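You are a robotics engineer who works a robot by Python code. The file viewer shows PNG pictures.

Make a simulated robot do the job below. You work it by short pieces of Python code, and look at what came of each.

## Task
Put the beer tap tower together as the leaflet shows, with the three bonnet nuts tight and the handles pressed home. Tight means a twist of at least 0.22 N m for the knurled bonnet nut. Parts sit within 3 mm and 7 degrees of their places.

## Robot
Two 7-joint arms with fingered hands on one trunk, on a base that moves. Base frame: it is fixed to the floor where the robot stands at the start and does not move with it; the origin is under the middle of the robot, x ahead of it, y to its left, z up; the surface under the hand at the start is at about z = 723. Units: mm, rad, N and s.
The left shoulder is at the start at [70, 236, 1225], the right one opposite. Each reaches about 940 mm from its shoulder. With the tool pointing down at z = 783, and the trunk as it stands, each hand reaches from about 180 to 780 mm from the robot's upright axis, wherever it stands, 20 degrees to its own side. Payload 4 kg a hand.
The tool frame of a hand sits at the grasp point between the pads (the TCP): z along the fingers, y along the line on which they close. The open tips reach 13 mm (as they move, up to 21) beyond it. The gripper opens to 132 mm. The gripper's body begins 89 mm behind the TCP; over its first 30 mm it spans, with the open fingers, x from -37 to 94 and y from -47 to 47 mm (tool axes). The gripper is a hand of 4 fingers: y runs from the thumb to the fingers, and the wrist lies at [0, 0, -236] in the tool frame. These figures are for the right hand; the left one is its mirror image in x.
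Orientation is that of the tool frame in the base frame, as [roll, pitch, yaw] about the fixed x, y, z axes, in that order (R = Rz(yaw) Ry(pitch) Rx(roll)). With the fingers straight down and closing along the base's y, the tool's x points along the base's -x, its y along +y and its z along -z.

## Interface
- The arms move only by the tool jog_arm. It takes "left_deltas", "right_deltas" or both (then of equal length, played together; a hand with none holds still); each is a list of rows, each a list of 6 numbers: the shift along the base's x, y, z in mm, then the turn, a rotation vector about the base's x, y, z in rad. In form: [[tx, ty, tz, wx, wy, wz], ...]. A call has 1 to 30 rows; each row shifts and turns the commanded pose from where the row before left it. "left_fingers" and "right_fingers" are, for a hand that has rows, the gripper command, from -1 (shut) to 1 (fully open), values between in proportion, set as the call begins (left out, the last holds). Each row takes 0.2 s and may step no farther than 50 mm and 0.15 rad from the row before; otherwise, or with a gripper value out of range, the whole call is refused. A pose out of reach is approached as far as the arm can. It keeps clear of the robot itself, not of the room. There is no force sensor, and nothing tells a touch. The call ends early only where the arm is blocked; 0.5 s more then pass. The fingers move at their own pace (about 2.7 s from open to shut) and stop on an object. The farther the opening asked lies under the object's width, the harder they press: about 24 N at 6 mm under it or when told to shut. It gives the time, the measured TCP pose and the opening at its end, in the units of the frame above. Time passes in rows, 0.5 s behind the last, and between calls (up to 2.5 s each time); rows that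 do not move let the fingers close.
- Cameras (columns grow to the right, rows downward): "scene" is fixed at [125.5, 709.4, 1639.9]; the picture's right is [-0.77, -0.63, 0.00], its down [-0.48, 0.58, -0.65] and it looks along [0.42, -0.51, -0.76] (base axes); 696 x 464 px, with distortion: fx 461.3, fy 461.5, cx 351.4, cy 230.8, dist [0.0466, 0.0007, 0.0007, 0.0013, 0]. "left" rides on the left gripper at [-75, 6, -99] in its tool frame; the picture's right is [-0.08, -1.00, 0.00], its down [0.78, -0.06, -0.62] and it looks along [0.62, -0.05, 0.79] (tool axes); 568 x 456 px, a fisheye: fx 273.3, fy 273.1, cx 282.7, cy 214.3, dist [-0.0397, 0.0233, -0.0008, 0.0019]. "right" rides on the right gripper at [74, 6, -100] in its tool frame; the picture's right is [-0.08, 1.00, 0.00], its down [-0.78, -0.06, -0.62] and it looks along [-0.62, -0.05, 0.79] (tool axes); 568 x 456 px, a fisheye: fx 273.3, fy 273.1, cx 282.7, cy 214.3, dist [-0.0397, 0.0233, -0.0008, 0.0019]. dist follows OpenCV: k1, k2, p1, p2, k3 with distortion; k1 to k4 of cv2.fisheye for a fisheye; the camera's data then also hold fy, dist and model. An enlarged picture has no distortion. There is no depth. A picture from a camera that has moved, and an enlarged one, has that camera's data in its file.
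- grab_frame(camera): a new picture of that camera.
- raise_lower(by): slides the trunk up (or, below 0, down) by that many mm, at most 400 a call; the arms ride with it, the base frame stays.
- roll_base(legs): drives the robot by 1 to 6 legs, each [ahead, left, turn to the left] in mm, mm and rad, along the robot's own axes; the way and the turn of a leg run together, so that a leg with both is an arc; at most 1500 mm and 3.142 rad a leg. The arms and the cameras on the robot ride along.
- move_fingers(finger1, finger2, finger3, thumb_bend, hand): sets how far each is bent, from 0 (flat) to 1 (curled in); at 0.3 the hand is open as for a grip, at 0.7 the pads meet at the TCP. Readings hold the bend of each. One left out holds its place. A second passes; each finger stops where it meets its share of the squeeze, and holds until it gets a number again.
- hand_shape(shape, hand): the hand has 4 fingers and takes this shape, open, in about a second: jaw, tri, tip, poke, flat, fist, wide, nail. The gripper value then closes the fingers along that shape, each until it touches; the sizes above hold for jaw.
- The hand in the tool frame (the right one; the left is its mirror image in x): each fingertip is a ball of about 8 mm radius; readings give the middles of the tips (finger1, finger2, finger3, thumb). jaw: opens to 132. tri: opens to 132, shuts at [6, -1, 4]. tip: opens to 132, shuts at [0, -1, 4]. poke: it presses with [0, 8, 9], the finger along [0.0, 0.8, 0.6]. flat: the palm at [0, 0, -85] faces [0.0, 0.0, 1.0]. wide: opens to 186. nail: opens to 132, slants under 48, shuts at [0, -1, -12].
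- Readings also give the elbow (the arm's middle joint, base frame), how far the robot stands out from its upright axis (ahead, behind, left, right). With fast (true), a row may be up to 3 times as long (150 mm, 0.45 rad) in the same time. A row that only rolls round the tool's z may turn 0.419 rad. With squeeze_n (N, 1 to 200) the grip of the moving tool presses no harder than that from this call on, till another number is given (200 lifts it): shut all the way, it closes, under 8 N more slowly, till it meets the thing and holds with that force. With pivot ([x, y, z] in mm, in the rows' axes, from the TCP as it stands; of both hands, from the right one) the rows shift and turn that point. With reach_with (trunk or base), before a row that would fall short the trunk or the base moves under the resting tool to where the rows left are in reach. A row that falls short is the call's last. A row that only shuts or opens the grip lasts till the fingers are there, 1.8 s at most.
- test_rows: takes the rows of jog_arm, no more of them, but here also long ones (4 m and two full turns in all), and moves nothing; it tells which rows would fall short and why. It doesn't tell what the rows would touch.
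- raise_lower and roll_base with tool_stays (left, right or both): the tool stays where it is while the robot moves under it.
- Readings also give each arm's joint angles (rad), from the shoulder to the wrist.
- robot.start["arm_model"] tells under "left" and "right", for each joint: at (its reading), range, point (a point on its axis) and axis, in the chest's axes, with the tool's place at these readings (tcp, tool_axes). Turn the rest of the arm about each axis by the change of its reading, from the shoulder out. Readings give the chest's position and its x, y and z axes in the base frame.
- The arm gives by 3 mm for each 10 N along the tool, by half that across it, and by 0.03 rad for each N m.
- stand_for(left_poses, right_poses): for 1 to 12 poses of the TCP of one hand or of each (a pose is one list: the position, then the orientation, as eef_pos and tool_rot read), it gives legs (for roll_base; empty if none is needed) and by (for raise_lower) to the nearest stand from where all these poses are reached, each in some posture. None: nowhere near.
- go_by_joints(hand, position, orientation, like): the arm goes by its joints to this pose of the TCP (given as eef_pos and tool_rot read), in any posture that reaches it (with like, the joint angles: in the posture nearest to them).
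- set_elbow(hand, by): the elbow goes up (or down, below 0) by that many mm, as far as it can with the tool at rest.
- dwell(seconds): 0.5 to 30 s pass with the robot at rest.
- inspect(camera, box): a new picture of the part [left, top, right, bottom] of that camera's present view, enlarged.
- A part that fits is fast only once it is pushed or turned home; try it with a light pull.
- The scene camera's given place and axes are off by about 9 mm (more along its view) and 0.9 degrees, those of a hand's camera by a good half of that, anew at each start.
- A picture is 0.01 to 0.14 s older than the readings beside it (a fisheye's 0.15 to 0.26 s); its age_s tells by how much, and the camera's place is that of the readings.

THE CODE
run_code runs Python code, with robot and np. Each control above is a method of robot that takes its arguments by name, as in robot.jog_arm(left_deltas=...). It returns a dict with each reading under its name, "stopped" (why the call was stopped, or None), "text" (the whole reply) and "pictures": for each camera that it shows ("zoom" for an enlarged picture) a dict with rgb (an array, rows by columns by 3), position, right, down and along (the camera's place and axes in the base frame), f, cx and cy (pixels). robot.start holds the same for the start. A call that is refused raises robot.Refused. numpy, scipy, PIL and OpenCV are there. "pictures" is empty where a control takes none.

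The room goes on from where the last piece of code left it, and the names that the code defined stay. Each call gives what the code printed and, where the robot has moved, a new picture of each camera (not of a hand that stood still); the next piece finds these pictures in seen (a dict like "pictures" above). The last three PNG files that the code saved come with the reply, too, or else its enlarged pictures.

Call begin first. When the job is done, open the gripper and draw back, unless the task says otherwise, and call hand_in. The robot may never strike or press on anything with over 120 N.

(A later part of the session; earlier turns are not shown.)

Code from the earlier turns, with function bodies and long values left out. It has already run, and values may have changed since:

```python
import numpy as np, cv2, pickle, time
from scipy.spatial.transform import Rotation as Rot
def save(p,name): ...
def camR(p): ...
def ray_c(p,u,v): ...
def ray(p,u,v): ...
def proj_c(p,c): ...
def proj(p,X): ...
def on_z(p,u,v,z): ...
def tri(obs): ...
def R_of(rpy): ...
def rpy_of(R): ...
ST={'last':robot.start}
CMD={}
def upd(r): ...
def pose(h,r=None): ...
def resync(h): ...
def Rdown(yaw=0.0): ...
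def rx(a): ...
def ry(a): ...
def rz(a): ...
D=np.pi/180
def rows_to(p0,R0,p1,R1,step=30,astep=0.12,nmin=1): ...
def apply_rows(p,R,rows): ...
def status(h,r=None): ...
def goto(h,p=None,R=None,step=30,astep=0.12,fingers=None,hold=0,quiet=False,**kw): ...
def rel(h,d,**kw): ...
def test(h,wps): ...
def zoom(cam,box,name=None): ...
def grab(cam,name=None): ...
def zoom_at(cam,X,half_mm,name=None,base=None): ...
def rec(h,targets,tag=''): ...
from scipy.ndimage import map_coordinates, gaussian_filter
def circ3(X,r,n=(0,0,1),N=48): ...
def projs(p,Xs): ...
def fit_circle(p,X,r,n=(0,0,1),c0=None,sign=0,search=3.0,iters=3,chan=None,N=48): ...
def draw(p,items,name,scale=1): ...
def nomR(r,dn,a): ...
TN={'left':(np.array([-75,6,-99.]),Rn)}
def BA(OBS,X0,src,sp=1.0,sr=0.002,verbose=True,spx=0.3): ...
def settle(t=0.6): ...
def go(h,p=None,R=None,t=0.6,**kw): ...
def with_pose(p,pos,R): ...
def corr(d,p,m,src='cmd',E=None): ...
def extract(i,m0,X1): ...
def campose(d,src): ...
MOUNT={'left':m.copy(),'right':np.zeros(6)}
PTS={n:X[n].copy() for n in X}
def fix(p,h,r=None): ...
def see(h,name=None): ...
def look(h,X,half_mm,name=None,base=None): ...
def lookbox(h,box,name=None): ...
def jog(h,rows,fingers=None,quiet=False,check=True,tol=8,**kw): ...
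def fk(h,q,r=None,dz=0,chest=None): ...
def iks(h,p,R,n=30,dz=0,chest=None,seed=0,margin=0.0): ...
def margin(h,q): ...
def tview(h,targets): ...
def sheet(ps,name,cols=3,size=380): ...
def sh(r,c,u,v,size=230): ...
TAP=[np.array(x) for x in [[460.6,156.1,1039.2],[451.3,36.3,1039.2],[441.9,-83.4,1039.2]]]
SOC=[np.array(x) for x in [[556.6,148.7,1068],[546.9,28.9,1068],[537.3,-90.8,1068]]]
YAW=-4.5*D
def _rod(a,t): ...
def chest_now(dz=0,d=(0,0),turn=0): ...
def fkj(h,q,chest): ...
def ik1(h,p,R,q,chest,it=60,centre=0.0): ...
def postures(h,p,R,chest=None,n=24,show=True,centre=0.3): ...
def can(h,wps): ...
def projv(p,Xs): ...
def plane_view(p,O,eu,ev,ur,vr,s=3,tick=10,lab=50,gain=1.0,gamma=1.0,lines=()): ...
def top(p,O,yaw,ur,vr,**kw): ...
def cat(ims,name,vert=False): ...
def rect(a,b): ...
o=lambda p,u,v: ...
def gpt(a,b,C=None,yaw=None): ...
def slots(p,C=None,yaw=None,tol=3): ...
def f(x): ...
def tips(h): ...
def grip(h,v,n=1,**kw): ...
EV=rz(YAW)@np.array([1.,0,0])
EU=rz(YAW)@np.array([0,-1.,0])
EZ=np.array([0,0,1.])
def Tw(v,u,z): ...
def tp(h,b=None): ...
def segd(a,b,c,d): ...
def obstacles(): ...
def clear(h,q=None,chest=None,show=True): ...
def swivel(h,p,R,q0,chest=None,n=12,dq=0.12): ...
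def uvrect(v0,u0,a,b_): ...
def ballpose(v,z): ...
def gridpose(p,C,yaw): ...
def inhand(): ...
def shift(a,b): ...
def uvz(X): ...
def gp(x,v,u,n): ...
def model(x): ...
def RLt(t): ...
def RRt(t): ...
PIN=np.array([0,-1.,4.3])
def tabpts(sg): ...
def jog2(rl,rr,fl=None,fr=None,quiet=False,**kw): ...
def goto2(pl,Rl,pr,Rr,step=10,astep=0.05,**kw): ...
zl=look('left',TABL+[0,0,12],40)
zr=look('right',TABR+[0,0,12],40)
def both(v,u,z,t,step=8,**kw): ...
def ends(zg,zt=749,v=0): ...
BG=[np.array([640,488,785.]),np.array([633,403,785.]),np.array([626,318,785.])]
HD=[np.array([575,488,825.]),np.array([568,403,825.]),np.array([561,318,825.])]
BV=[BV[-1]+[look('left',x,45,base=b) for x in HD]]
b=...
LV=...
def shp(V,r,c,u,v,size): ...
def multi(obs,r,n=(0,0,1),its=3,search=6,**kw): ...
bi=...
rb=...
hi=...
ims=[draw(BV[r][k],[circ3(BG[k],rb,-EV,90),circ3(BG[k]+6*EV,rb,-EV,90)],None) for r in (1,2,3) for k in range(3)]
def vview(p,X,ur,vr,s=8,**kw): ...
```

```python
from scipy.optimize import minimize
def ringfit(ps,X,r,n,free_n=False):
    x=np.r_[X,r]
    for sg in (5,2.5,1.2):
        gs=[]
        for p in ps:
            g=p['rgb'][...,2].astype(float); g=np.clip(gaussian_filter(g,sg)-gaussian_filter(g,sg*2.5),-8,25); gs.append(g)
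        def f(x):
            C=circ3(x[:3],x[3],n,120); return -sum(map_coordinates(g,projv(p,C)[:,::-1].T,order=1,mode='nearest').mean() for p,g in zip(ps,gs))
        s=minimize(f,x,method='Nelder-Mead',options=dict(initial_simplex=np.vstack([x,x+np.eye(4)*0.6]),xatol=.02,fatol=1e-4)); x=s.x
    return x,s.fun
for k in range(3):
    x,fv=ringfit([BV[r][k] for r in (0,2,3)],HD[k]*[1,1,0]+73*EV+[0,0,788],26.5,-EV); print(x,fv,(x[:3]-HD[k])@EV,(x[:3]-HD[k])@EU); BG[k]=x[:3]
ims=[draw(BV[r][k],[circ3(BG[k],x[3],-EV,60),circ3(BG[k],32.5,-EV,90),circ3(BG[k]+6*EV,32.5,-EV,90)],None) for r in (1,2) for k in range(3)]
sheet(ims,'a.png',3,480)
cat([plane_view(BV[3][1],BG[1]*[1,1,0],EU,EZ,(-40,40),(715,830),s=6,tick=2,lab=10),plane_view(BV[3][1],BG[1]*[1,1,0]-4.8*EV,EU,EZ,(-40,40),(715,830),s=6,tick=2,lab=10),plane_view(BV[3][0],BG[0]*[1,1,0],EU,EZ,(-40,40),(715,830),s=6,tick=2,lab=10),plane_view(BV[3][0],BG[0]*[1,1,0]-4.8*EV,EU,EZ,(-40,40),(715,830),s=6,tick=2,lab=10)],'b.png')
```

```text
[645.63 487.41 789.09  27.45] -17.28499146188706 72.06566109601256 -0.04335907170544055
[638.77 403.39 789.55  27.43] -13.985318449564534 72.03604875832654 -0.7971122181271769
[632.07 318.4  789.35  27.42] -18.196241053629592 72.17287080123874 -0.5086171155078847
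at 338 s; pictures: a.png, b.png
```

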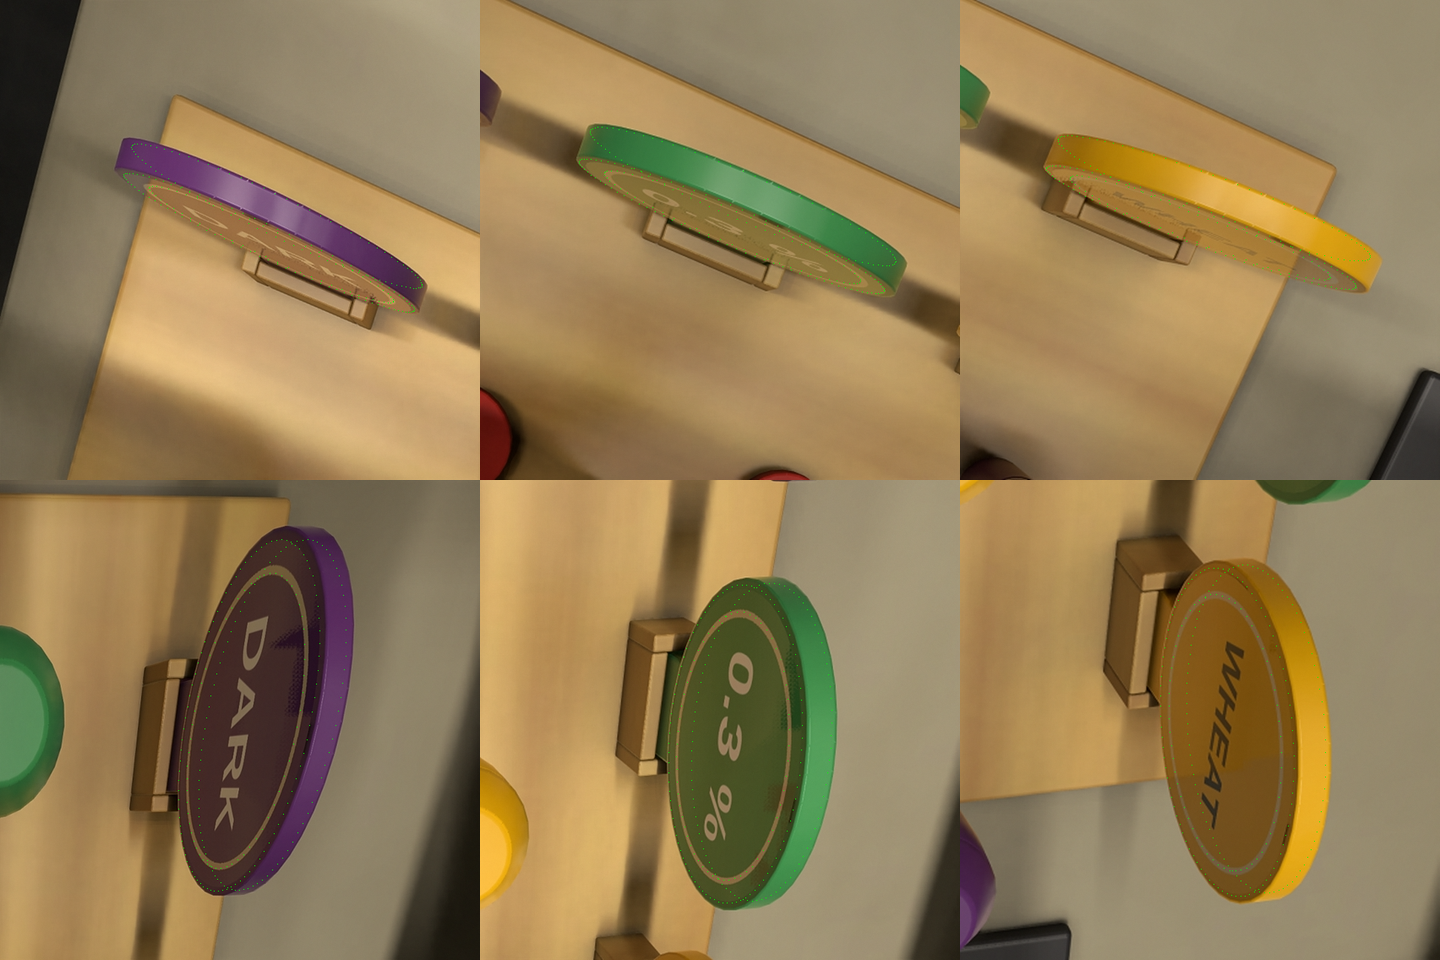

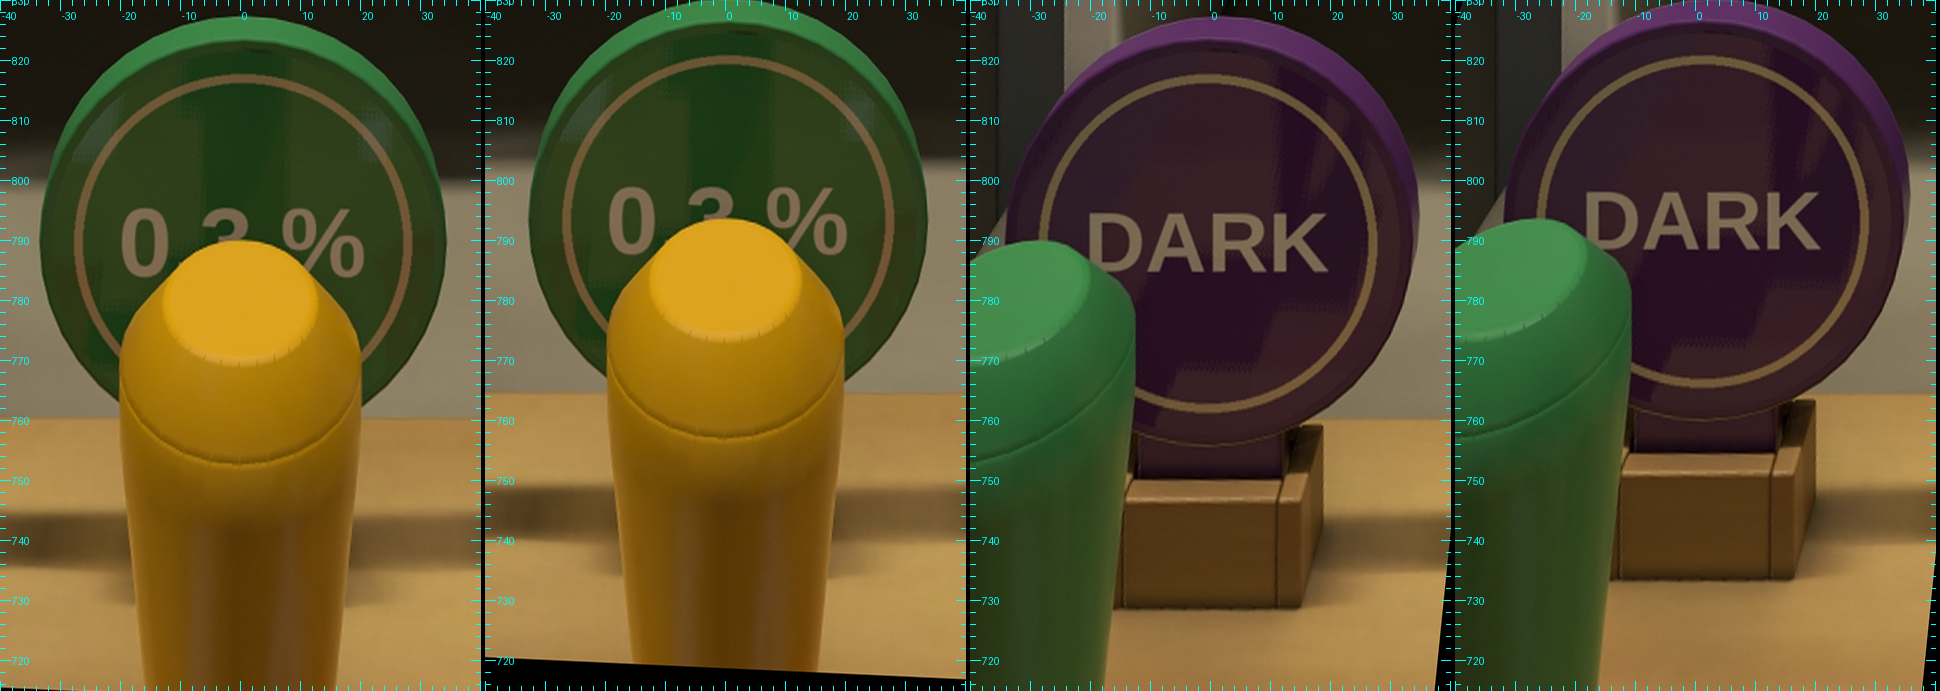

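```python
def toolcam(h):
    t,R=TN[h]; m=MOUNT[h]; return t+R@m[:3], R@Rot.from_rotvec(m[3:]).as_matrix()
def camat(h,p,R,like):
    t,Rc=toolcam(h); return with_pose(like,np.array(p)+R@t,R@Rc)
print('left cam in tool',toolcam('left')[0],'pinch px',proj(camat('left',np.zeros(3),np.eye(3),b),PIN))
print('right cam in tool',toolcam('right')[0],'pinch px',proj(camat('right',np.zeros(3),np.eye(3),b),PIN))
RB=Rdown(YAW+90*D); qL=[1.84,1.17,-1.87,1.75,-1.35,0,-1.16]
for dz in (0,-80,-150):
    print('dz',dz)
    for X in [BG[0]+[0,0,18],BG[1]+[0,0,18],BG[2]+[0,0,18]]+[s_+[0,0,80] for s_ in SOC]:
        s_=ik1('left',X,RB,qL,chest_now(dz),centre=.3); print('  ',X,None if s_ is None else (s_[0],round(margin('left',s_[0]).min(),2),s_[1][3].round(0)))
def aimpose(h,cpos,target,px=(283,150),roll=0,like=None):
    """tool pose that puts the camera at cpos with target at pixel px; roll about the line of sight; roll 0: camera above the hand"""
    t,Rc=toolcam(h); dc=ray_c(like or b,*px); d=np.array(target,float)-cpos; d/=np.linalg.norm(d)
    def fr(d,dn):
        r=np.cross(dn,d); r/=np.linalg.norm(r); return np.array([r,np.cross(d,r),d]).T
    Rw=Rot.from_rotvec(d*roll).as_matrix()@fr(d,-EZ)@fr(dc,np.array([0,1.,0])).T; R=Rw@Rc.T
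    return np.array(cpos,float)-R@t,R
qR=ST['last']['right_joint angles']; print(qR)
for cp in ([300,-200,1180],[320,-250,1200],[280,-100,1200],[350,-330,1180]):
    for roll in (0,90,180,-90):
        p,R=aimpose('right',np.array(cp,float),SOC[1],px=(283,130),roll=roll*D); out=postures('right',p,R,n=8,show=False)
        print(cp,roll,p.round(0),R[:,2],[(q.round(1).tolist(),round(margin('right',q).min(),2),P[5].round(0).tolist()) for q,P in out[:1]])
```

```text
left cam in tool [ -69.01   10.31 -105.06] pinch px [294.75 185.91]
right cam in tool [  76.09    5.4  -101.  ] pinch px [281.48 205.28]
dz 0
   [645.63 487.41 807.09] (array([ 1.53,  0.55, -2.24,  0.56, -1.13,  0.55, -1.51]), np.float64(0.33), array([ 376.,  395., 1196.]))
   [638.77 403.39 807.55] (array([ 1.6 ,  0.61, -2.13,  0.94, -1.13,  0.33, -1.26]), np.float64(0.33), array([ 368.,  412., 1220.]))
   [632.07 318.4  807.35] (array([ 1.63,  0.56, -2.12,  1.12, -1.11,  0.27, -1.04]), np.float64(0.35), array([ 378.,  395., 1230.]))
   [ 556.6  148.7 1148. ] (array([ 2.46,  0.29, -2.31,  1.55, -1.2 ,  0.86, -0.55]), np.float64(0.26), array([ 298.,  309., 1479.]))
   [ 546.9   28.9 1148. ] (array([ 2.44,  0.05, -2.23,  1.45, -1.11,  0.93, -0.33]), np.float64(0.34), array([ 308.,  226., 1481.]))
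   [ 537.3  -90.8 1148. ] (array([ 2.42, -0.25, -2.23,  1.2 , -1.03,  1.07, -0.19]), np.float64(0.16), array([ 301.,  125., 1463.]))
dz -80
   [645.63 487.41 807.09] (array([ 1.72,  0.61, -2.28,  0.71, -1.24,  0.54, -1.5 ]), np.float64(0.23), array([ 367.,  413., 1173.]))
   [638.77 403.39 807.55] (array([ 1.8 ,  0.64, -2.22,  1.05, -1.2 ,  0.41, -1.22]), np.float64(0.26), array([ 359.,  421., 1195.]))
   [632.07 318.4  807.35] (array([ 1.83,  0.57, -2.2 ,  1.23, -1.17,  0.37, -0.99]), np.float64(0.29), array([ 369.,  401., 1207.]))
   [ 556.6  148.7 1148. ] (array([ 2.6 ,  0.15, -2.43,  1.37, -1.27,  1.09, -0.72]), np.float64(0.13), array([ 269.,  266., 1431.]))
   [ 546.9   28.9 1148. ] (array([ 2.58, -0.06, -2.36,  1.28, -1.14,  1.19, -0.47]), np.float64(0.21), array([ 271.,  190., 1428.]))
   [ 537.3  -90.8 1148. ] (array([ 2.58, -0.32, -2.41,  1.09, -0.82,  1.37, -0.12]), np.float64(0.08), array([ 259.,  103., 1409.]))
dz -150
   [645.63 487.41 807.09] (array([ 1.87,  0.59, -2.37,  0.74, -1.32,  0.63, -1.53]), np.float64(0.14), array([ 363.,  409., 1145.]))
   [638.77 403.39 807.55] (array([ 1.96,  0.62, -2.3 ,  1.08, -1.27,  0.51, -1.23]), np.float64(0.2), array([ 351.,  416., 1169.]))
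   [632.07 318.4  807.35] (array([ 1.99,  0.56, -2.27,  1.26, -1.22,  0.48, -0.98]), np.float64(0.24), array([ 358.,  396., 1184.]))
   [ 556.6  148.7 1148. ] None
   [ 546.9   28.9 1148. ] None
   [ 537.3  -90.8 1148. ] (array([ 2.66, -0.35, -2.57,  0.97, -0.47,  1.58,  0.12]), np.float64(0.0), array([ 240.,   97., 1349.]))
[1.836, 1.248, -1.936, 2.309, -1.353, -0.176, -1.234]
[300, -200, 1180] 0 [ 376. -130. 1107.] [0.73 0.68 0.03] []
[300, -200, 1180] 90 [ 359.  -95. 1142.] [ 0.89  0.35 -0.3 ] []
[300, -200, 1180] 180 [ 393. -114. 1177.] [ 0.57  0.53 -0.62] []
[300, -200, 1180] -90 [ 409. -149. 1142.] [ 0.42  0.86 -0.3 ] []
[320, -250, 1200] 0 [ 384. -172. 1124.] [ 0.63  0.78 -0.  ] []
[320, -250, 1200] 90 [ 363. -139. 1158.] [ 0.82  0.47 -0.32] []
[320, -250, 1200] 180 [ 400. -152. 1193.] [ 0.48  0.59 -0.65] []
[320, -250, 1200] -90 [ 420. -185. 1159.] [ 0.29  0.9  -0.33] [([-0.3, 1.3, 0.7, 2.4, -0.7, 0.6, 1.5], np.float64(0.16), [352.0, -398.0, 1235.0])]
[280, -100, 1200] 0 [ 366.  -59. 1117.] [ 0.9   0.44 -0.07] []
[280, -100, 1200] 90 [ 363.  -19. 1151.] [ 0.92  0.06 -0.38] []
[280, -100, 1200] 180 [ 393.  -45. 1184.] [ 0.65  0.31 -0.7 ] []
[280, -100, 1200] -90 [ 396.  -85. 1151.] [ 0.62  0.68 -0.38] []
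[350, -330, 1180] 0 [ 402. -236. 1112.] [0.48 0.87 0.08] [([-0.5, 0.7, 0.7, 2.3, -0.9, 0.6, 2.5], np.float64(0.18), [289.0, -443.0, 1093.0])]
[350, -330, 1180] 90 [ 374. -210. 1148.] [ 0.74  0.63 -0.25] []
[350, -330, 1180] 180 [ 411. -219. 1184.] [ 0.39  0.71 -0.58] [([-0.5, 1.5, 1.1, 2.4, -1.0, 0.5, 0.0], np.float64(0.1), [318.0, -388.0, 1321.0])]
[350, -330, 1180] -90 [ 439. -245. 1148.] [ 0.13  0.96 -0.25] [([-0.4, 1.4, 0.6, 2.1, -0.7, 0.9, 1.2], np.float64(0.46), [407.0, -472.0, 1207.0])]
at 338 s; pictures: none, as the robot has not moved
```

```python
for cp in ([300,-200,1200],[320,-250,1200],[280,-120,1200],[350,-330,1180],[300,-300,1180]):
    for row in (280,340):
        p,R=aimpose('right',np.array(cp,float),SOC[1],px=(283,row),roll=np.pi)
        s_=ik1('right',p,R,[2.3,.8,-2.2,2.2,-1.3,0.2,0.2],chest_now(),centre=.3)
        print(cp,row,p.round(0),R[:,2],None if s_ is None else (s_[0],round(margin('right',s_[0]).min(),2),s_[1][5].round(0),s_[1][3].round(0)))
```

```text
[300, -200, 1200] 280 [ 375. -130. 1126.] [ 0.21  0.2  -0.96] (array([ 2.53,  0.83, -1.85,  2.46, -1.13,  0.51,  0.93]), np.float64(0.05), array([ 324., -177., 1352.]), array([ 223., -473., 1432.]))
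[300, -200, 1200] 340 [ 361. -143. 1105.] [ 0.05  0.05 -1.  ] (array([ 2.55,  0.68, -1.96,  2.38, -1.14,  0.64,  0.89]), np.float64(0.13), array([ 348., -155., 1341.]), array([ 239., -433., 1460.]))
[320, -250, 1200] 280 [ 385. -169. 1128.] [ 0.2   0.24 -0.95] (array([ 2.54,  0.98, -1.9 ,  2.43, -1.19,  0.53,  0.61]), np.float64(0.08), array([ 339., -226., 1352.]), array([ 200., -510., 1401.]))
[320, -250, 1200] 340 [ 374. -184. 1107.] [ 0.06  0.07 -1.  ] (array([ 2.59,  0.8 , -2.04,  2.37, -1.2 ,  0.63,  0.59]), np.float64(0.14), array([ 359., -201., 1342.]), array([ 218., -468., 1441.]))
[280, -120, 1200] 280 [ 367.  -71. 1122.] [ 0.23  0.12 -0.97] (array([ 2.52,  0.56, -1.8 ,  2.41, -1.08,  0.49,  1.37]), np.float64(0.11), array([ 313., -101., 1351.]), array([ 254., -396., 1476.]))
[280, -120, 1200] 340 [ 350.  -81. 1102.] [ 0.03  0.02 -1.  ] (array([ 2.51,  0.47, -1.89,  2.32, -1.07,  0.66,  1.31]), np.float64(0.19), array([ 342.,  -85., 1338.]), array([ 267., -369., 1481.]))
[350, -330, 1180] 280 [ 403. -234. 1117.] [ 0.19  0.34 -0.92] (array([ 2.52,  1.24, -1.97,  2.36, -1.29,  0.53,  0.1 ]), np.float64(0.15), array([ 358., -315., 1334.]), array([ 160., -557., 1333.]))
[350, -330, 1180] 340 [ 395. -248. 1094.] [ 0.09  0.16 -0.98] (array([ 2.6 ,  1.05, -2.14,  2.33, -1.31,  0.55,  0.12]), np.float64(0.16), array([ 374., -285., 1327.]), array([ 184., -525., 1386.]))
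[300, -300, 1180] 280 [ 366. -212. 1117.] [ 0.24  0.31 -0.92] None
[300, -300, 1180] 340 [ 356. -225. 1094.] [ 0.11  0.14 -0.98] (array([ 2.61,  1.06, -2.04,  2.49, -1.29,  0.57,  0.45]), np.float64(0.02), array([ 330., -259., 1327.]), array([ 179., -526., 1388.]))
at 338 s; pictures: none, as the robot has not moved
```

```python
upd(robot.hand_shape(shape='jaw',hand='right')); upd(robot.hand_shape(shape='jaw',hand='left'))
def watch(cp,target,row=330):
    p,R=aimpose('right',np.array(cp,float),target,px=(283,row),roll=np.pi); return p,R
pw,Rw=watch([310,-250,1180],SOC[1])
goto('right',[400,-260,1050],rz(90*D)@Rdown(0),fingers=1); go('right',pw,Rw); clear('right')
def badge_grip(k): return BG[k]+3*EV+[0,0,13]-RB@PIN
g=badge_grip(1); print(g)
goto('left',[560,410,920],Rdown(YAW+130*D),fingers=-0.65)
go('left',g+[0,0,50],RB); tips('left')
b=see('left'); z=look('left',BG[1],50,base=b)
def disc(C,n=None): n=EV if n is None else n; return [circ3(C,34,n,90),circ3(C+6*n,34,n,90)]
draw(z,disc(BG[1]),'a.png')
```

```text
right t 341.9 pos [ 400.6 -256.9 1049.4] err [ 0.6  3.1 -0.6] roterr(deg) [-0.11  0.21 -0.13] gap 132.1 q [ 2.47  0.9  -2.17  2.29 -1.33  0.48 -0.28] stop None
right t 344.9 pos [ 367.9 -177.  1094. ] err [-2.57  1.39 -0.94] roterr(deg) [-0.37  0.01 -0.08] gap 132.1 q [ 2.55  0.9  -1.98  2.47 -1.19  0.54  0.67] stop None
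  clear right [(172, 'hand', 'tap2'), (199, 'hand', 'bar'), (218, 'cam', 'tap2')] elbow [ 212. -492. 1416.]
[640.76 403.23 806.85]
left t 346.8 pos [557.8 409.6 921.1] err [-2.2 -0.4  1.1] roterr(deg) [-0.17  0.13  0.13] gap 42.5 q [ 1.95  0.93 -2.13  1.51 -1.33  0.24 -0.4 ] stop None
left t 349.3 pos [637.9 403.4 856. ] err [-2.86  0.17 -0.85] roterr(deg) [0.03 0.43 0.13] gap 23.2 q [ 1.76  0.65 -2.21  1.06 -1.17  0.38 -1.2 ] stop None
jaw gap 23.2 bend [0.63, 0.63, 0.63, 0.63] [[-22.8, 19.0, 6.2], [-0.2, 18.9, 4.9], [23.0, 19.1, 5.0], [0.0, -19.9, 2.4]]
at 349 s; pictures: scene, right, left, a.png
```

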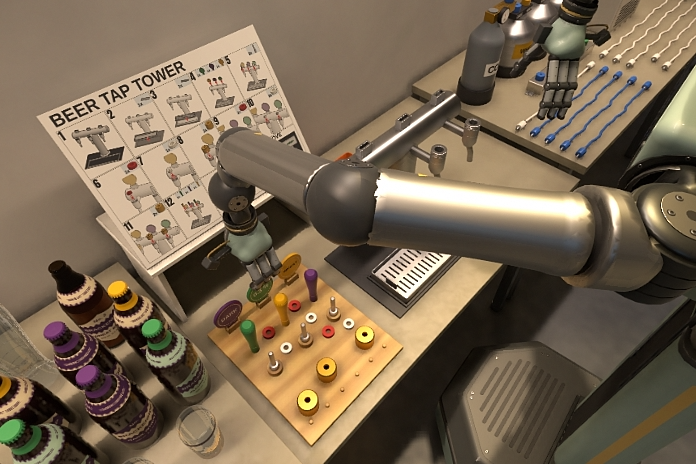

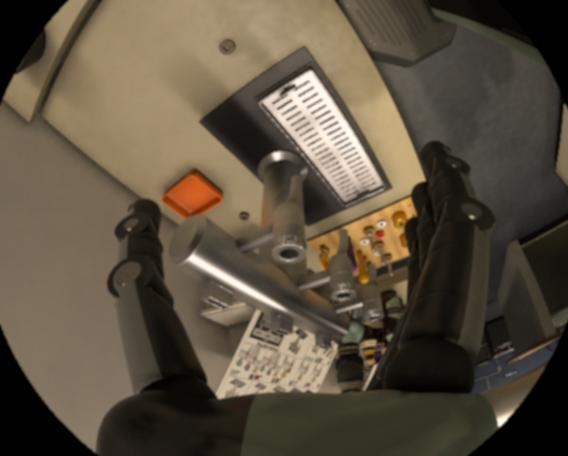

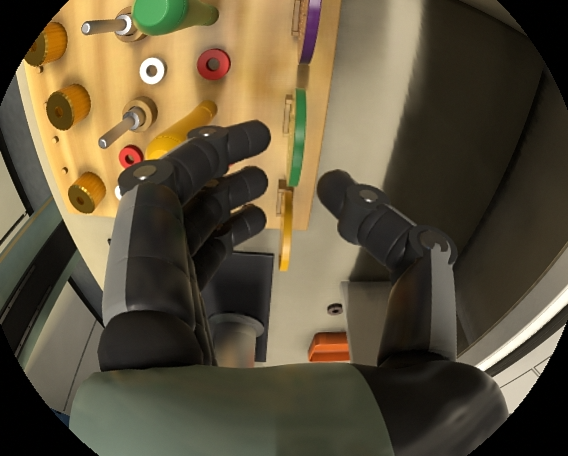

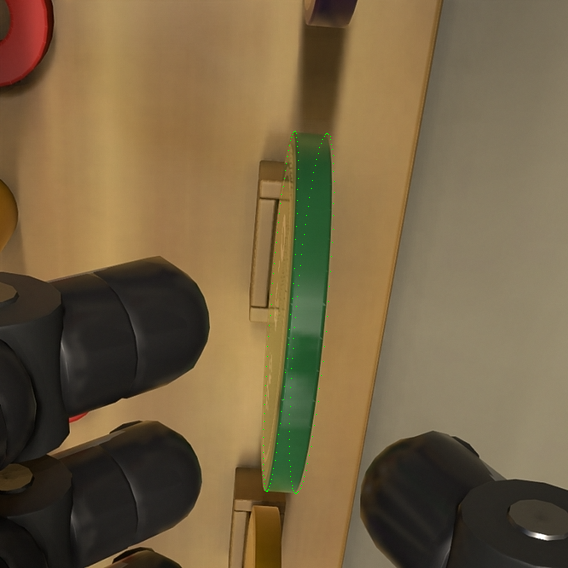

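```python
def place(h,p,R=None,n=2,tolp=0.9,step=10,**kw):
    """go so that the true pose is p (feedback from readings)"""
    p=np.array(p,float); R=CMD[h][1] if R is None else R
    e=tp(h)[0]-CMD[h][0]
    goto(h,p-np.clip(e,-3,3)*0.8,R,step=step,quiet=True,**kw); settle(0.5)
    for i in range(n):
        e=tp(h)[0]-p
        if np.abs(e).max()<tolp: break
        rel(h,-0.8*np.clip(e,-4,4),quiet=True); settle(0.5)
    a,Ra=tp(h); print(h,'placed',a,'err',a-p,'rot',Rot.from_matrix(Ra@R.T).as_rotvec()/D,'cmd off',CMD[h][0]-p)
place('left',g+[0,0,22],RB); place('left',g,RB,step=6)
b=see('left'); z0=look('left',BG[1]-[0,0,10],45,base=b)
grip('left',-1,3,squeeze_n=15); settle(); tips('left'); status('left')
b=see('left'); z1=look('left',BG[1]-[0,0,10],45,base=b)
cat([draw(z0,disc(BG[1]),None),draw(z1,disc(BG[1]),None)],'a.png')
```

```text
left placed [640.61 403.05 828.16] err [-0.15 -0.18 -0.69] rot [0.01 0.45 0.27] cmd off [ 1.55 -0.76 -1.09]
left placed [641.19 403.11 807.65] err [ 0.43 -0.12  0.8 ] rot [0.02 0.41 0.27] cmd off [ 1.35  0.19 -1.27]
jaw gap 2.1 bend [0.7, 0.7, 0.7, 0.69] [[-23.8, 8.4, 5.0], [-0.1, 8.1, 3.9], [23.0, 8.1, 5.6], [0.4, -11.0, 2.9]]
left t 357.1 pos [641.1 402.8 807.3] err [-1.02 -0.62  1.72] roterr(deg) [0.04 0.55 0.25] gap 2.1 q [ 1.65  0.61 -2.21  0.98 -1.09  0.38 -1.21] stop None
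at 357 s; pictures: scene, left, a.png
```

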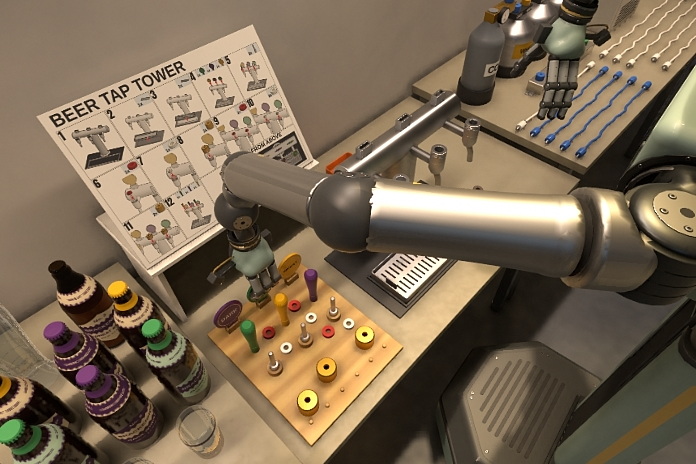

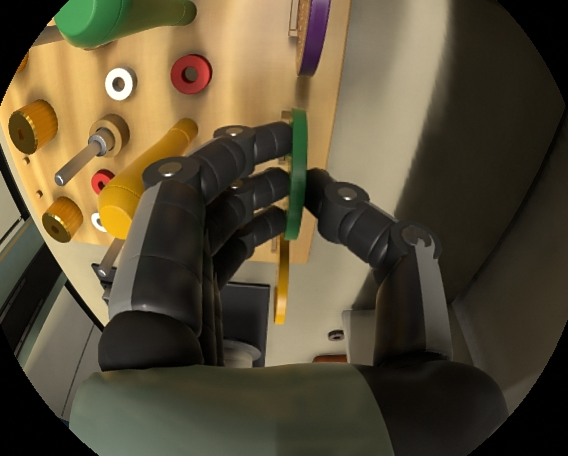

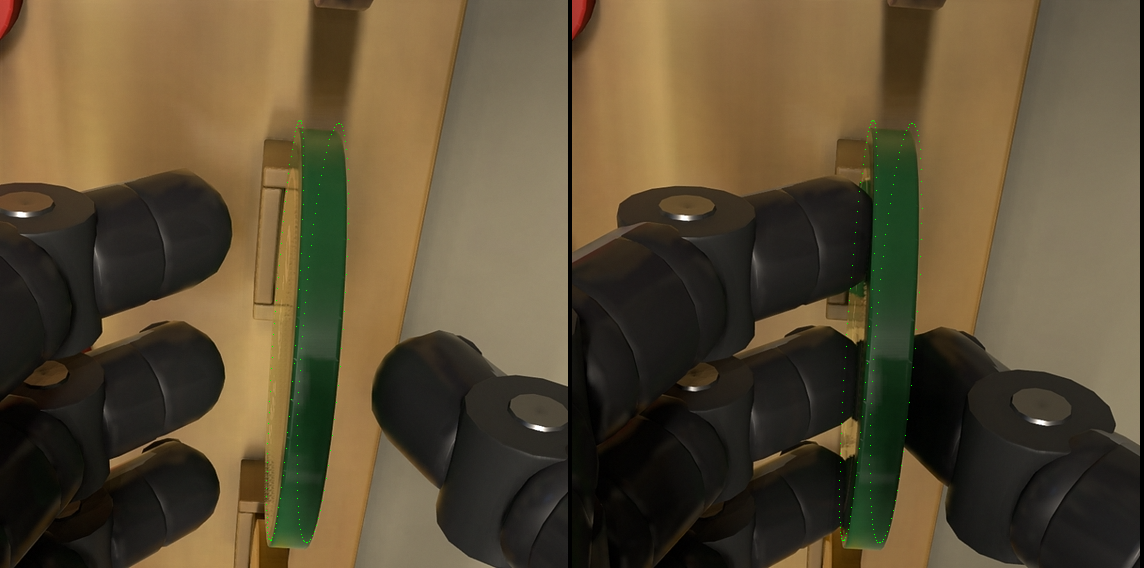

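```python
def inhand_pt(X,h='left'):
    p,R=tp(h); return R.T@(np.array(X)-p)
BIN=inhand_pt(BG[1]); print('face centre in tool',BIN)
boxH=[235,90,355,250]
h0=lookbox('left',boxH)
rel('left',[0,0,26],step=4,quiet=True); settle(); h1=lookbox('left',boxH); tips('left')
rel('left',[-5,0,100],step=15); settle(); h2=lookbox('left',boxH)
cat([h0,h1,h2],'a.png')
```

```text
face centre in tool [-0.11  2.1  18.07]
jaw gap 1.9 bend [0.7, 0.7, 0.7, 0.69] [[-23.8, 8.4, 5.0], [-0.1, 8.1, 3.9], [23.7, 7.7, 6.3], [0.0, -10.6, 3.1]]
left t 361.2 pos [635.8 402.8 932.7] err [-1.32 -0.62  1.12] roterr(deg) [-0.04  0.27  0.25] gap 2.4 q [ 1.89  0.67 -2.19  1.1  -1.31  0.41 -1.23] stop None
at 362 s; pictures: scene, left, a.png
```

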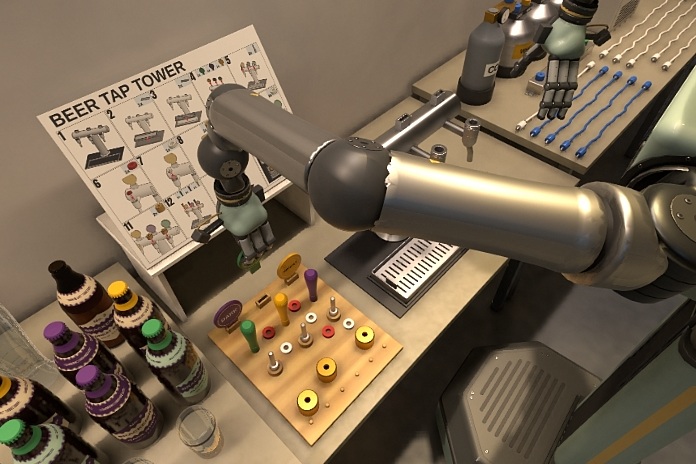

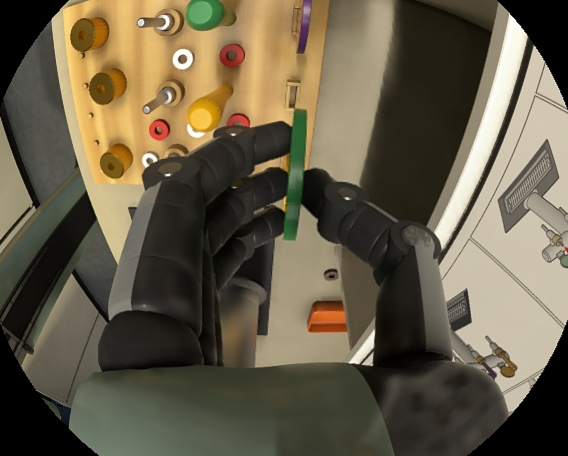

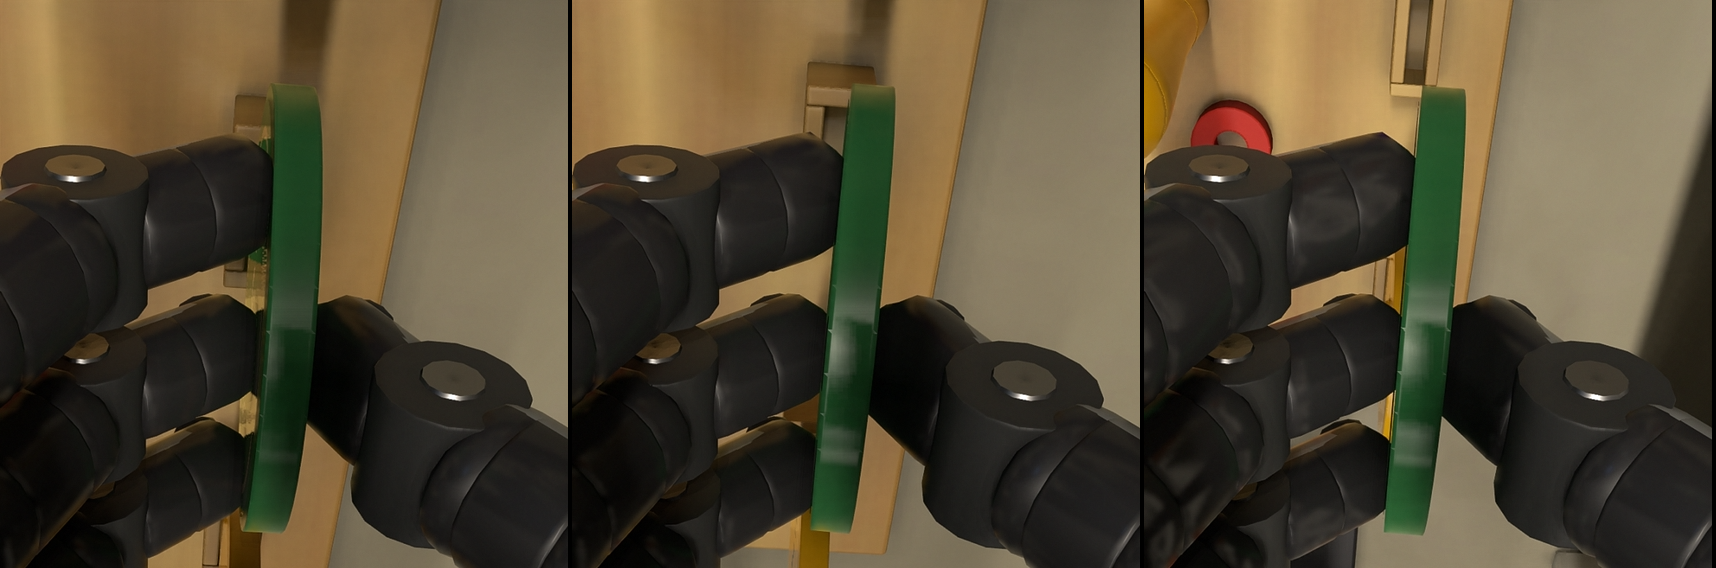

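```python
a_=5.5*D; RBt=RB@rx(-a_)
tongue_in=np.array([0,-0.9,4.5])+69.5*np.array([0,-np.sin(a_),np.cos(a_)])
def hover(k,dz): return SOC[k]+[0,0,dz]-RBt@tongue_in
path=[([570,390,1050],RB),([540,290,1190],RB),(hover(2,45),RBt),(hover(2,12),RBt)]
print(can('left',path))
for p,R in path: goto('left',p,R,step=25); clear('left')
settle()
bl=see('left'); br=see('right')
zl=look('left',SOC[2]+[0,0,45],50,base=bl); zr=look('right',SOC[2]+[0,0,45],62,base=br)
def socket(S):
    o_=[]
    for a,b_ in ((16.5,7.5),(12.5,3.75)):
        for (x0,y0),(x1,y1) in zip(rect(a,b_)[:-1],rect(a,b_)[1:]):
            n=int(np.hypot(x1-x0,y1-y0)*1.5); o_+=[S+(x0+(x1-x0)*t/n)*EU+(y0+(y1-y0)*t/n)*EV for t in range(n)]
    return np.array(o_)
cat([draw(zl,[socket(SOC[2])],None),draw(zr,[socket(SOC[2])],None)],'a.png')
```

```text
left hand would fall short: row 3, 4 (row 3: the arm would meet the robot's body; short by 39.0 mm and 0.017 rad; the last pose is in reach with the trunk moved by -50.0 mm; with reach_with the robot looks for a place from which the rows are in reach)
left t 363.5 pos [ 566.2  390.4 1052. ] err [-3.8  0.4  2. ] roterr(deg) [0.08 0.26 0.25] gap 2.2 q [ 2.29  0.77 -2.33  1.48 -1.41  0.51 -1.09] stop None
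  clear left [(183, 'hand', 'bar'), (230, 'hand', 'tap0'), (241, 'cam', 'bar')] elbow [ 284.  459. 1384.]
left t 365.8 pos [ 537.2  288.5 1192.5] err [-2.8 -1.5  2.5] roterr(deg) [-0.03  0.38  0.36] gap 2.1 q [ 2.62  0.48 -2.47  1.54 -1.39  0.89 -0.93] stop None
  clear left [(237, 'hand', 'bar'), (260, 'hand', 'tap0'), (278, 'cam', 'bar')] elbow [ 250.  374. 1489.]
Traceback (most recent call last):
  File "code81", line 7, in <module>
    for p,R in path: goto('left',p,R,step=25); clear('left')
                     ~~~~^^^^^^^^^^^^^^^^^^^^
RuntimeError: not moved: left hand would fall short: row 15, 16 (row 15: the arm would meet the robot's body; short by 15.0 mm and 0.0 rad; the last pose is in reach with the trunk moved by -50.0 mm; with reach_with the robot looks for a place from which the rows are in reach)
left fingertips at the last pose, as now bent (base frame): [[529.0, -67.0, 1184.0], [527.0, -90.0, 1183.0], [525.0, -113.0, 1183.0], [545.0, -91.0, 1184.0]]
at 366 s; pictures: scene, left
```

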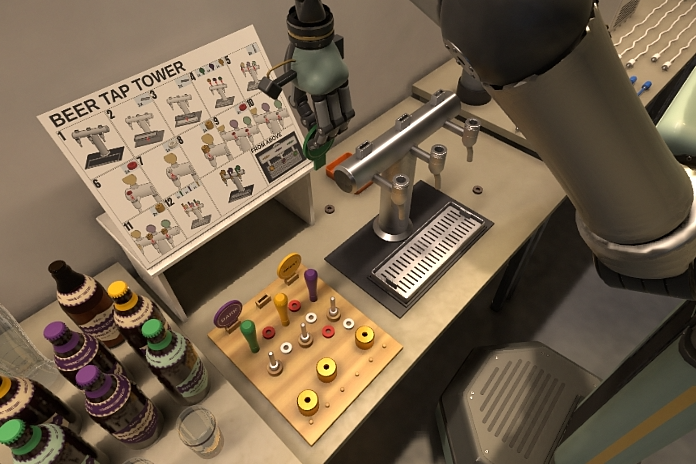

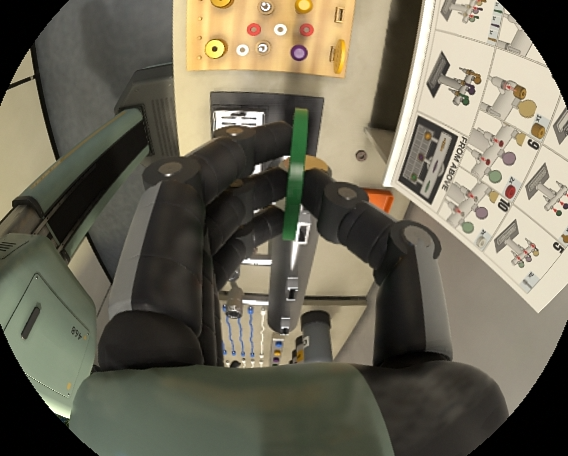

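```python
def trunk(by):
    r=upd(robot.raise_lower(by=float(by),tool_stays='both')); settle(0.5)
    print('trunk',r['chest position'],r['stopped'],[l for l in r['text'].split('\n') if ':' not in l[:30] or 'short' in l]); status('left'); status('right')
for dz in (60,120,180):
    for X in (hover(2,12),TAP[2]+[0,0,30],TAP[2]+[0,0,130]):
        s_=ik1('left',X,RBt if X[0]>500 else RB,ST['last']['left_joint angles'],chest_now(dz),centre=.3); print(dz,X,None if s_ is None else (s_[0],round(margin('left',s_[0]).min(),2),s_[1][3].round(0)))
trunk(120)
print(can('left',path[2:]))
```

```text
60 [ 536.84  -90.76 1154.07] (array([ 2.31, -0.26, -2.26,  1.17, -1.02,  1.08, -0.2 ]), np.float64(0.14), array([ 328.,  118., 1492.]))
60 [ 441.9  -83.4 1069.2] (array([ 2.22, -0.07, -2.  ,  1.73, -0.99,  0.57,  0.17]), np.float64(0.34), array([ 353.,  181., 1483.]))
60 [ 441.9  -83.4 1169.2] (array([ 2.44, -0.05, -1.99,  1.66, -1.  ,  0.82,  0.13]), np.float64(0.35), array([ 304.,  185., 1540.]))
120 [ 536.84  -90.76 1154.07] (array([ 2.18, -0.23, -2.2 ,  1.2 , -1.06,  0.91, -0.19]), np.float64(0.17), array([ 354.,  127., 1519.]))
120 [ 441.9  -83.4 1069.2] (array([ 2.07, -0.08, -2.02,  1.72, -1.01,  0.43,  0.16]), np.float64(0.32), array([ 379.,  176., 1499.]))
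120 [ 441.9  -83.4 1169.2] (array([ 2.31, -0.06, -1.99,  1.71, -0.99,  0.67,  0.16]), np.float64(0.34), array([ 334.,  184., 1569.]))
180 [ 536.84  -90.76 1154.07] (array([ 2.04, -0.22, -2.17,  1.21, -1.08,  0.76, -0.2 ]), np.float64(0.18), array([ 376.,  131., 1540.]))
180 [ 441.9  -83.4 1069.2] (array([ 1.91, -0.09, -2.03,  1.68, -1.04,  0.29,  0.12]), np.float64(0.31), array([ 399.,  172., 1508.]))
180 [ 441.9  -83.4 1169.2] (array([ 2.17, -0.07, -2.01,  1.73, -1.  ,  0.52,  0.17]), np.float64(0.33), array([ 362.,  180., 1589.]))
trunk [4.7, -0.9, 1272.8] None ['right hand out of reach, approached as far as the arm can: row 1']
left t 367.8 pos [ 537.4  289.  1192.3] err [-2.6 -1.   2.3] roterr(deg) [-0.03  0.38  0.36] gap 2.1 q [ 2.57  0.55 -2.44  1.64 -1.31  0.78 -0.82] stop None
right t 367.8 pos [ 367.4 -178.  1094.1] err [-3.07  0.39 -0.84] roterr(deg) [-0.37  0.01 -0.02] gap 132.1 q [ 2.45  0.9  -2.03  2.52 -1.15  0.38  0.69] stop None
left hand would fall short: row 1 (row 1: the arm would meet the robot's body; short by 10.0 mm and 0.0 rad; another posture of the arm reaches the last pose; with reach_with the robot looks for a place from which the rows are in reach)
at 368 s; pictures: scene
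```

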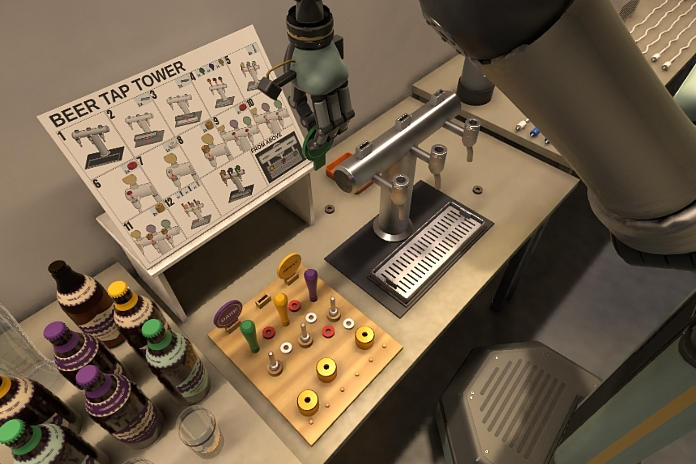

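```python
pw,Rw=watch([370,-350,1200],SOC[2]+[0,0,20])
print(pw,can('right',[(pw,Rw)]))
go('right',pw,Rw)
print(can('left',path[2:]))
trunk(70)
print(can('left',path[2:])); print(can('left',[(hover(2,15),RBt)]))
```

```text
[ 418.17 -274.87 1110.25] True
right t 370.3 pos [ 417.2 -275.3 1109.2] err [-0.97 -0.43 -1.05] roterr(deg) [ 0.15 -0.06 -0.29] gap 132.1 q [ 2.5   1.07 -2.16  2.28 -1.35  0.46  0.09] stop None
left hand would fall short: row 1 (row 1: the arm would meet the robot's body; short by 10.0 mm and 0.0 rad; another posture of the arm reaches the last pose; with reach_with the robot looks for a place from which the rows are in reach)
trunk [4.1, -1.1, 1343.9] None []
left t 372.6 pos [ 537.2  288.2 1192.5] err [-2.8 -1.8  2.5] roterr(deg) [-0.03  0.38  0.36] gap 1.8 q [ 2.46  0.62 -2.43  1.74 -1.2   0.64 -0.71] stop None
right t 372.6 pos [ 417.3 -275.6 1109.4] err [-0.87 -0.73 -0.85] roterr(deg) [ 0.17 -0.14 -0.18] gap 132.1 q [ 2.38  1.08 -2.26  2.31 -1.23  0.27  0.1 ] stop None
True
True
at 373 s; pictures: scene, right
```

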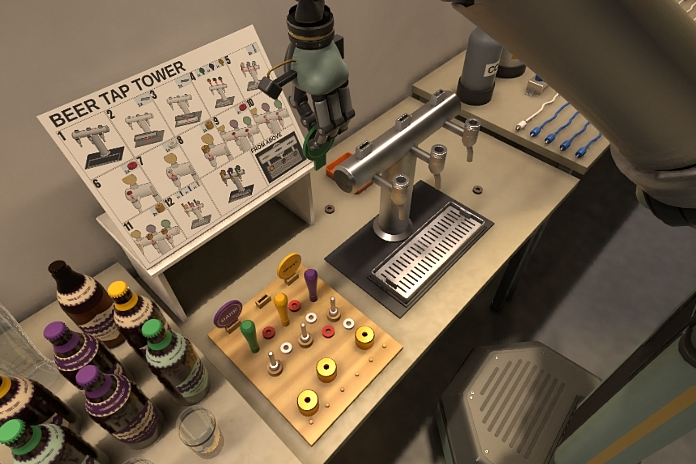

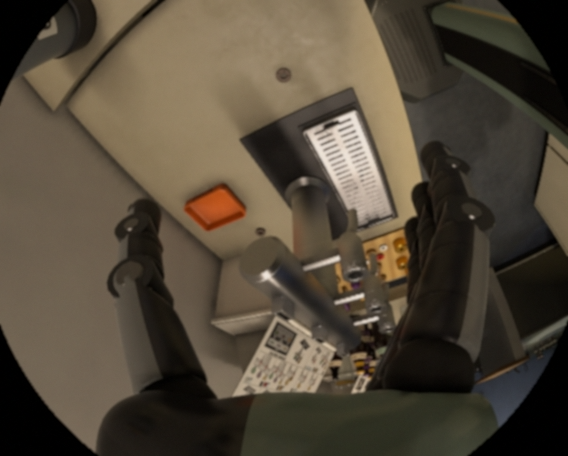

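```python
for p,R in path[2:]: goto('left',p,R,step=25); clear('left')
place('left',hover(2,10),RBt)
bl=see('left'); br=see('right')
zl=look('left',SOC[2]+[0,0,45],50,base=bl); zr=look('right',SOC[2]+[0,0,45],62,base=br)
def socket(S):
    o_=[]
    for a,b_ in ((16.5,7.5),(12.5,3.75)):
        for (x0,y0),(x1,y1) in zip(rect(a,b_)[:-1],rect(a,b_)[1:]):
            n=int(np.hypot(x1-x0,y1-y0)*1.5); o_+=[S+(x0+(x1-x0)*t/n)*EU+(y0+(y1-y0)*t/n)*EV for t in range(n)]
    return np.array(o_)
zr2=look('right',SOC[2]+[0,0,8],30,base=br)
cat([draw(zl,[socket(SOC[2])],None),draw(zr,[socket(SOC[2])],None),zr2],'a.png')
```

```text
left t 376.7 pos [ 536.3  -91.4 1188.3] err [-0.54 -0.64  1.23] roterr(deg) [-0.01 -0.08  0.19] gap 1.6 q [ 2.21 -0.23 -2.14  1.16 -1.2   0.94 -0.29] stop None
  clear left [(209, 'hand', 'bar'), (220, 'cam', 'bar'), (234, 'cam', 'col')] elbow [ 347.  123. 1527.]
left t 377.6 pos [ 535.1  -91.6 1154.9] err [-1.74 -0.84  0.83] roterr(deg) [0.06 0.03 0.19] gap 1.6 q [ 2.15 -0.22 -2.12  1.19 -1.17  0.86 -0.25] stop None
  clear left [(177, 'hand', 'bar'), (188, 'cam', 'bar'), (202, 'cam', 'col')] elbow [ 360.  130. 1512.]
left placed [ 536.02  -91.13 1152.76] err [-0.81 -0.37  0.69] rot [0.07 0.05 0.2 ] cmd off [ 1.32  0.57 -0.48]
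at 379 s; pictures: scene, left, a.png
```

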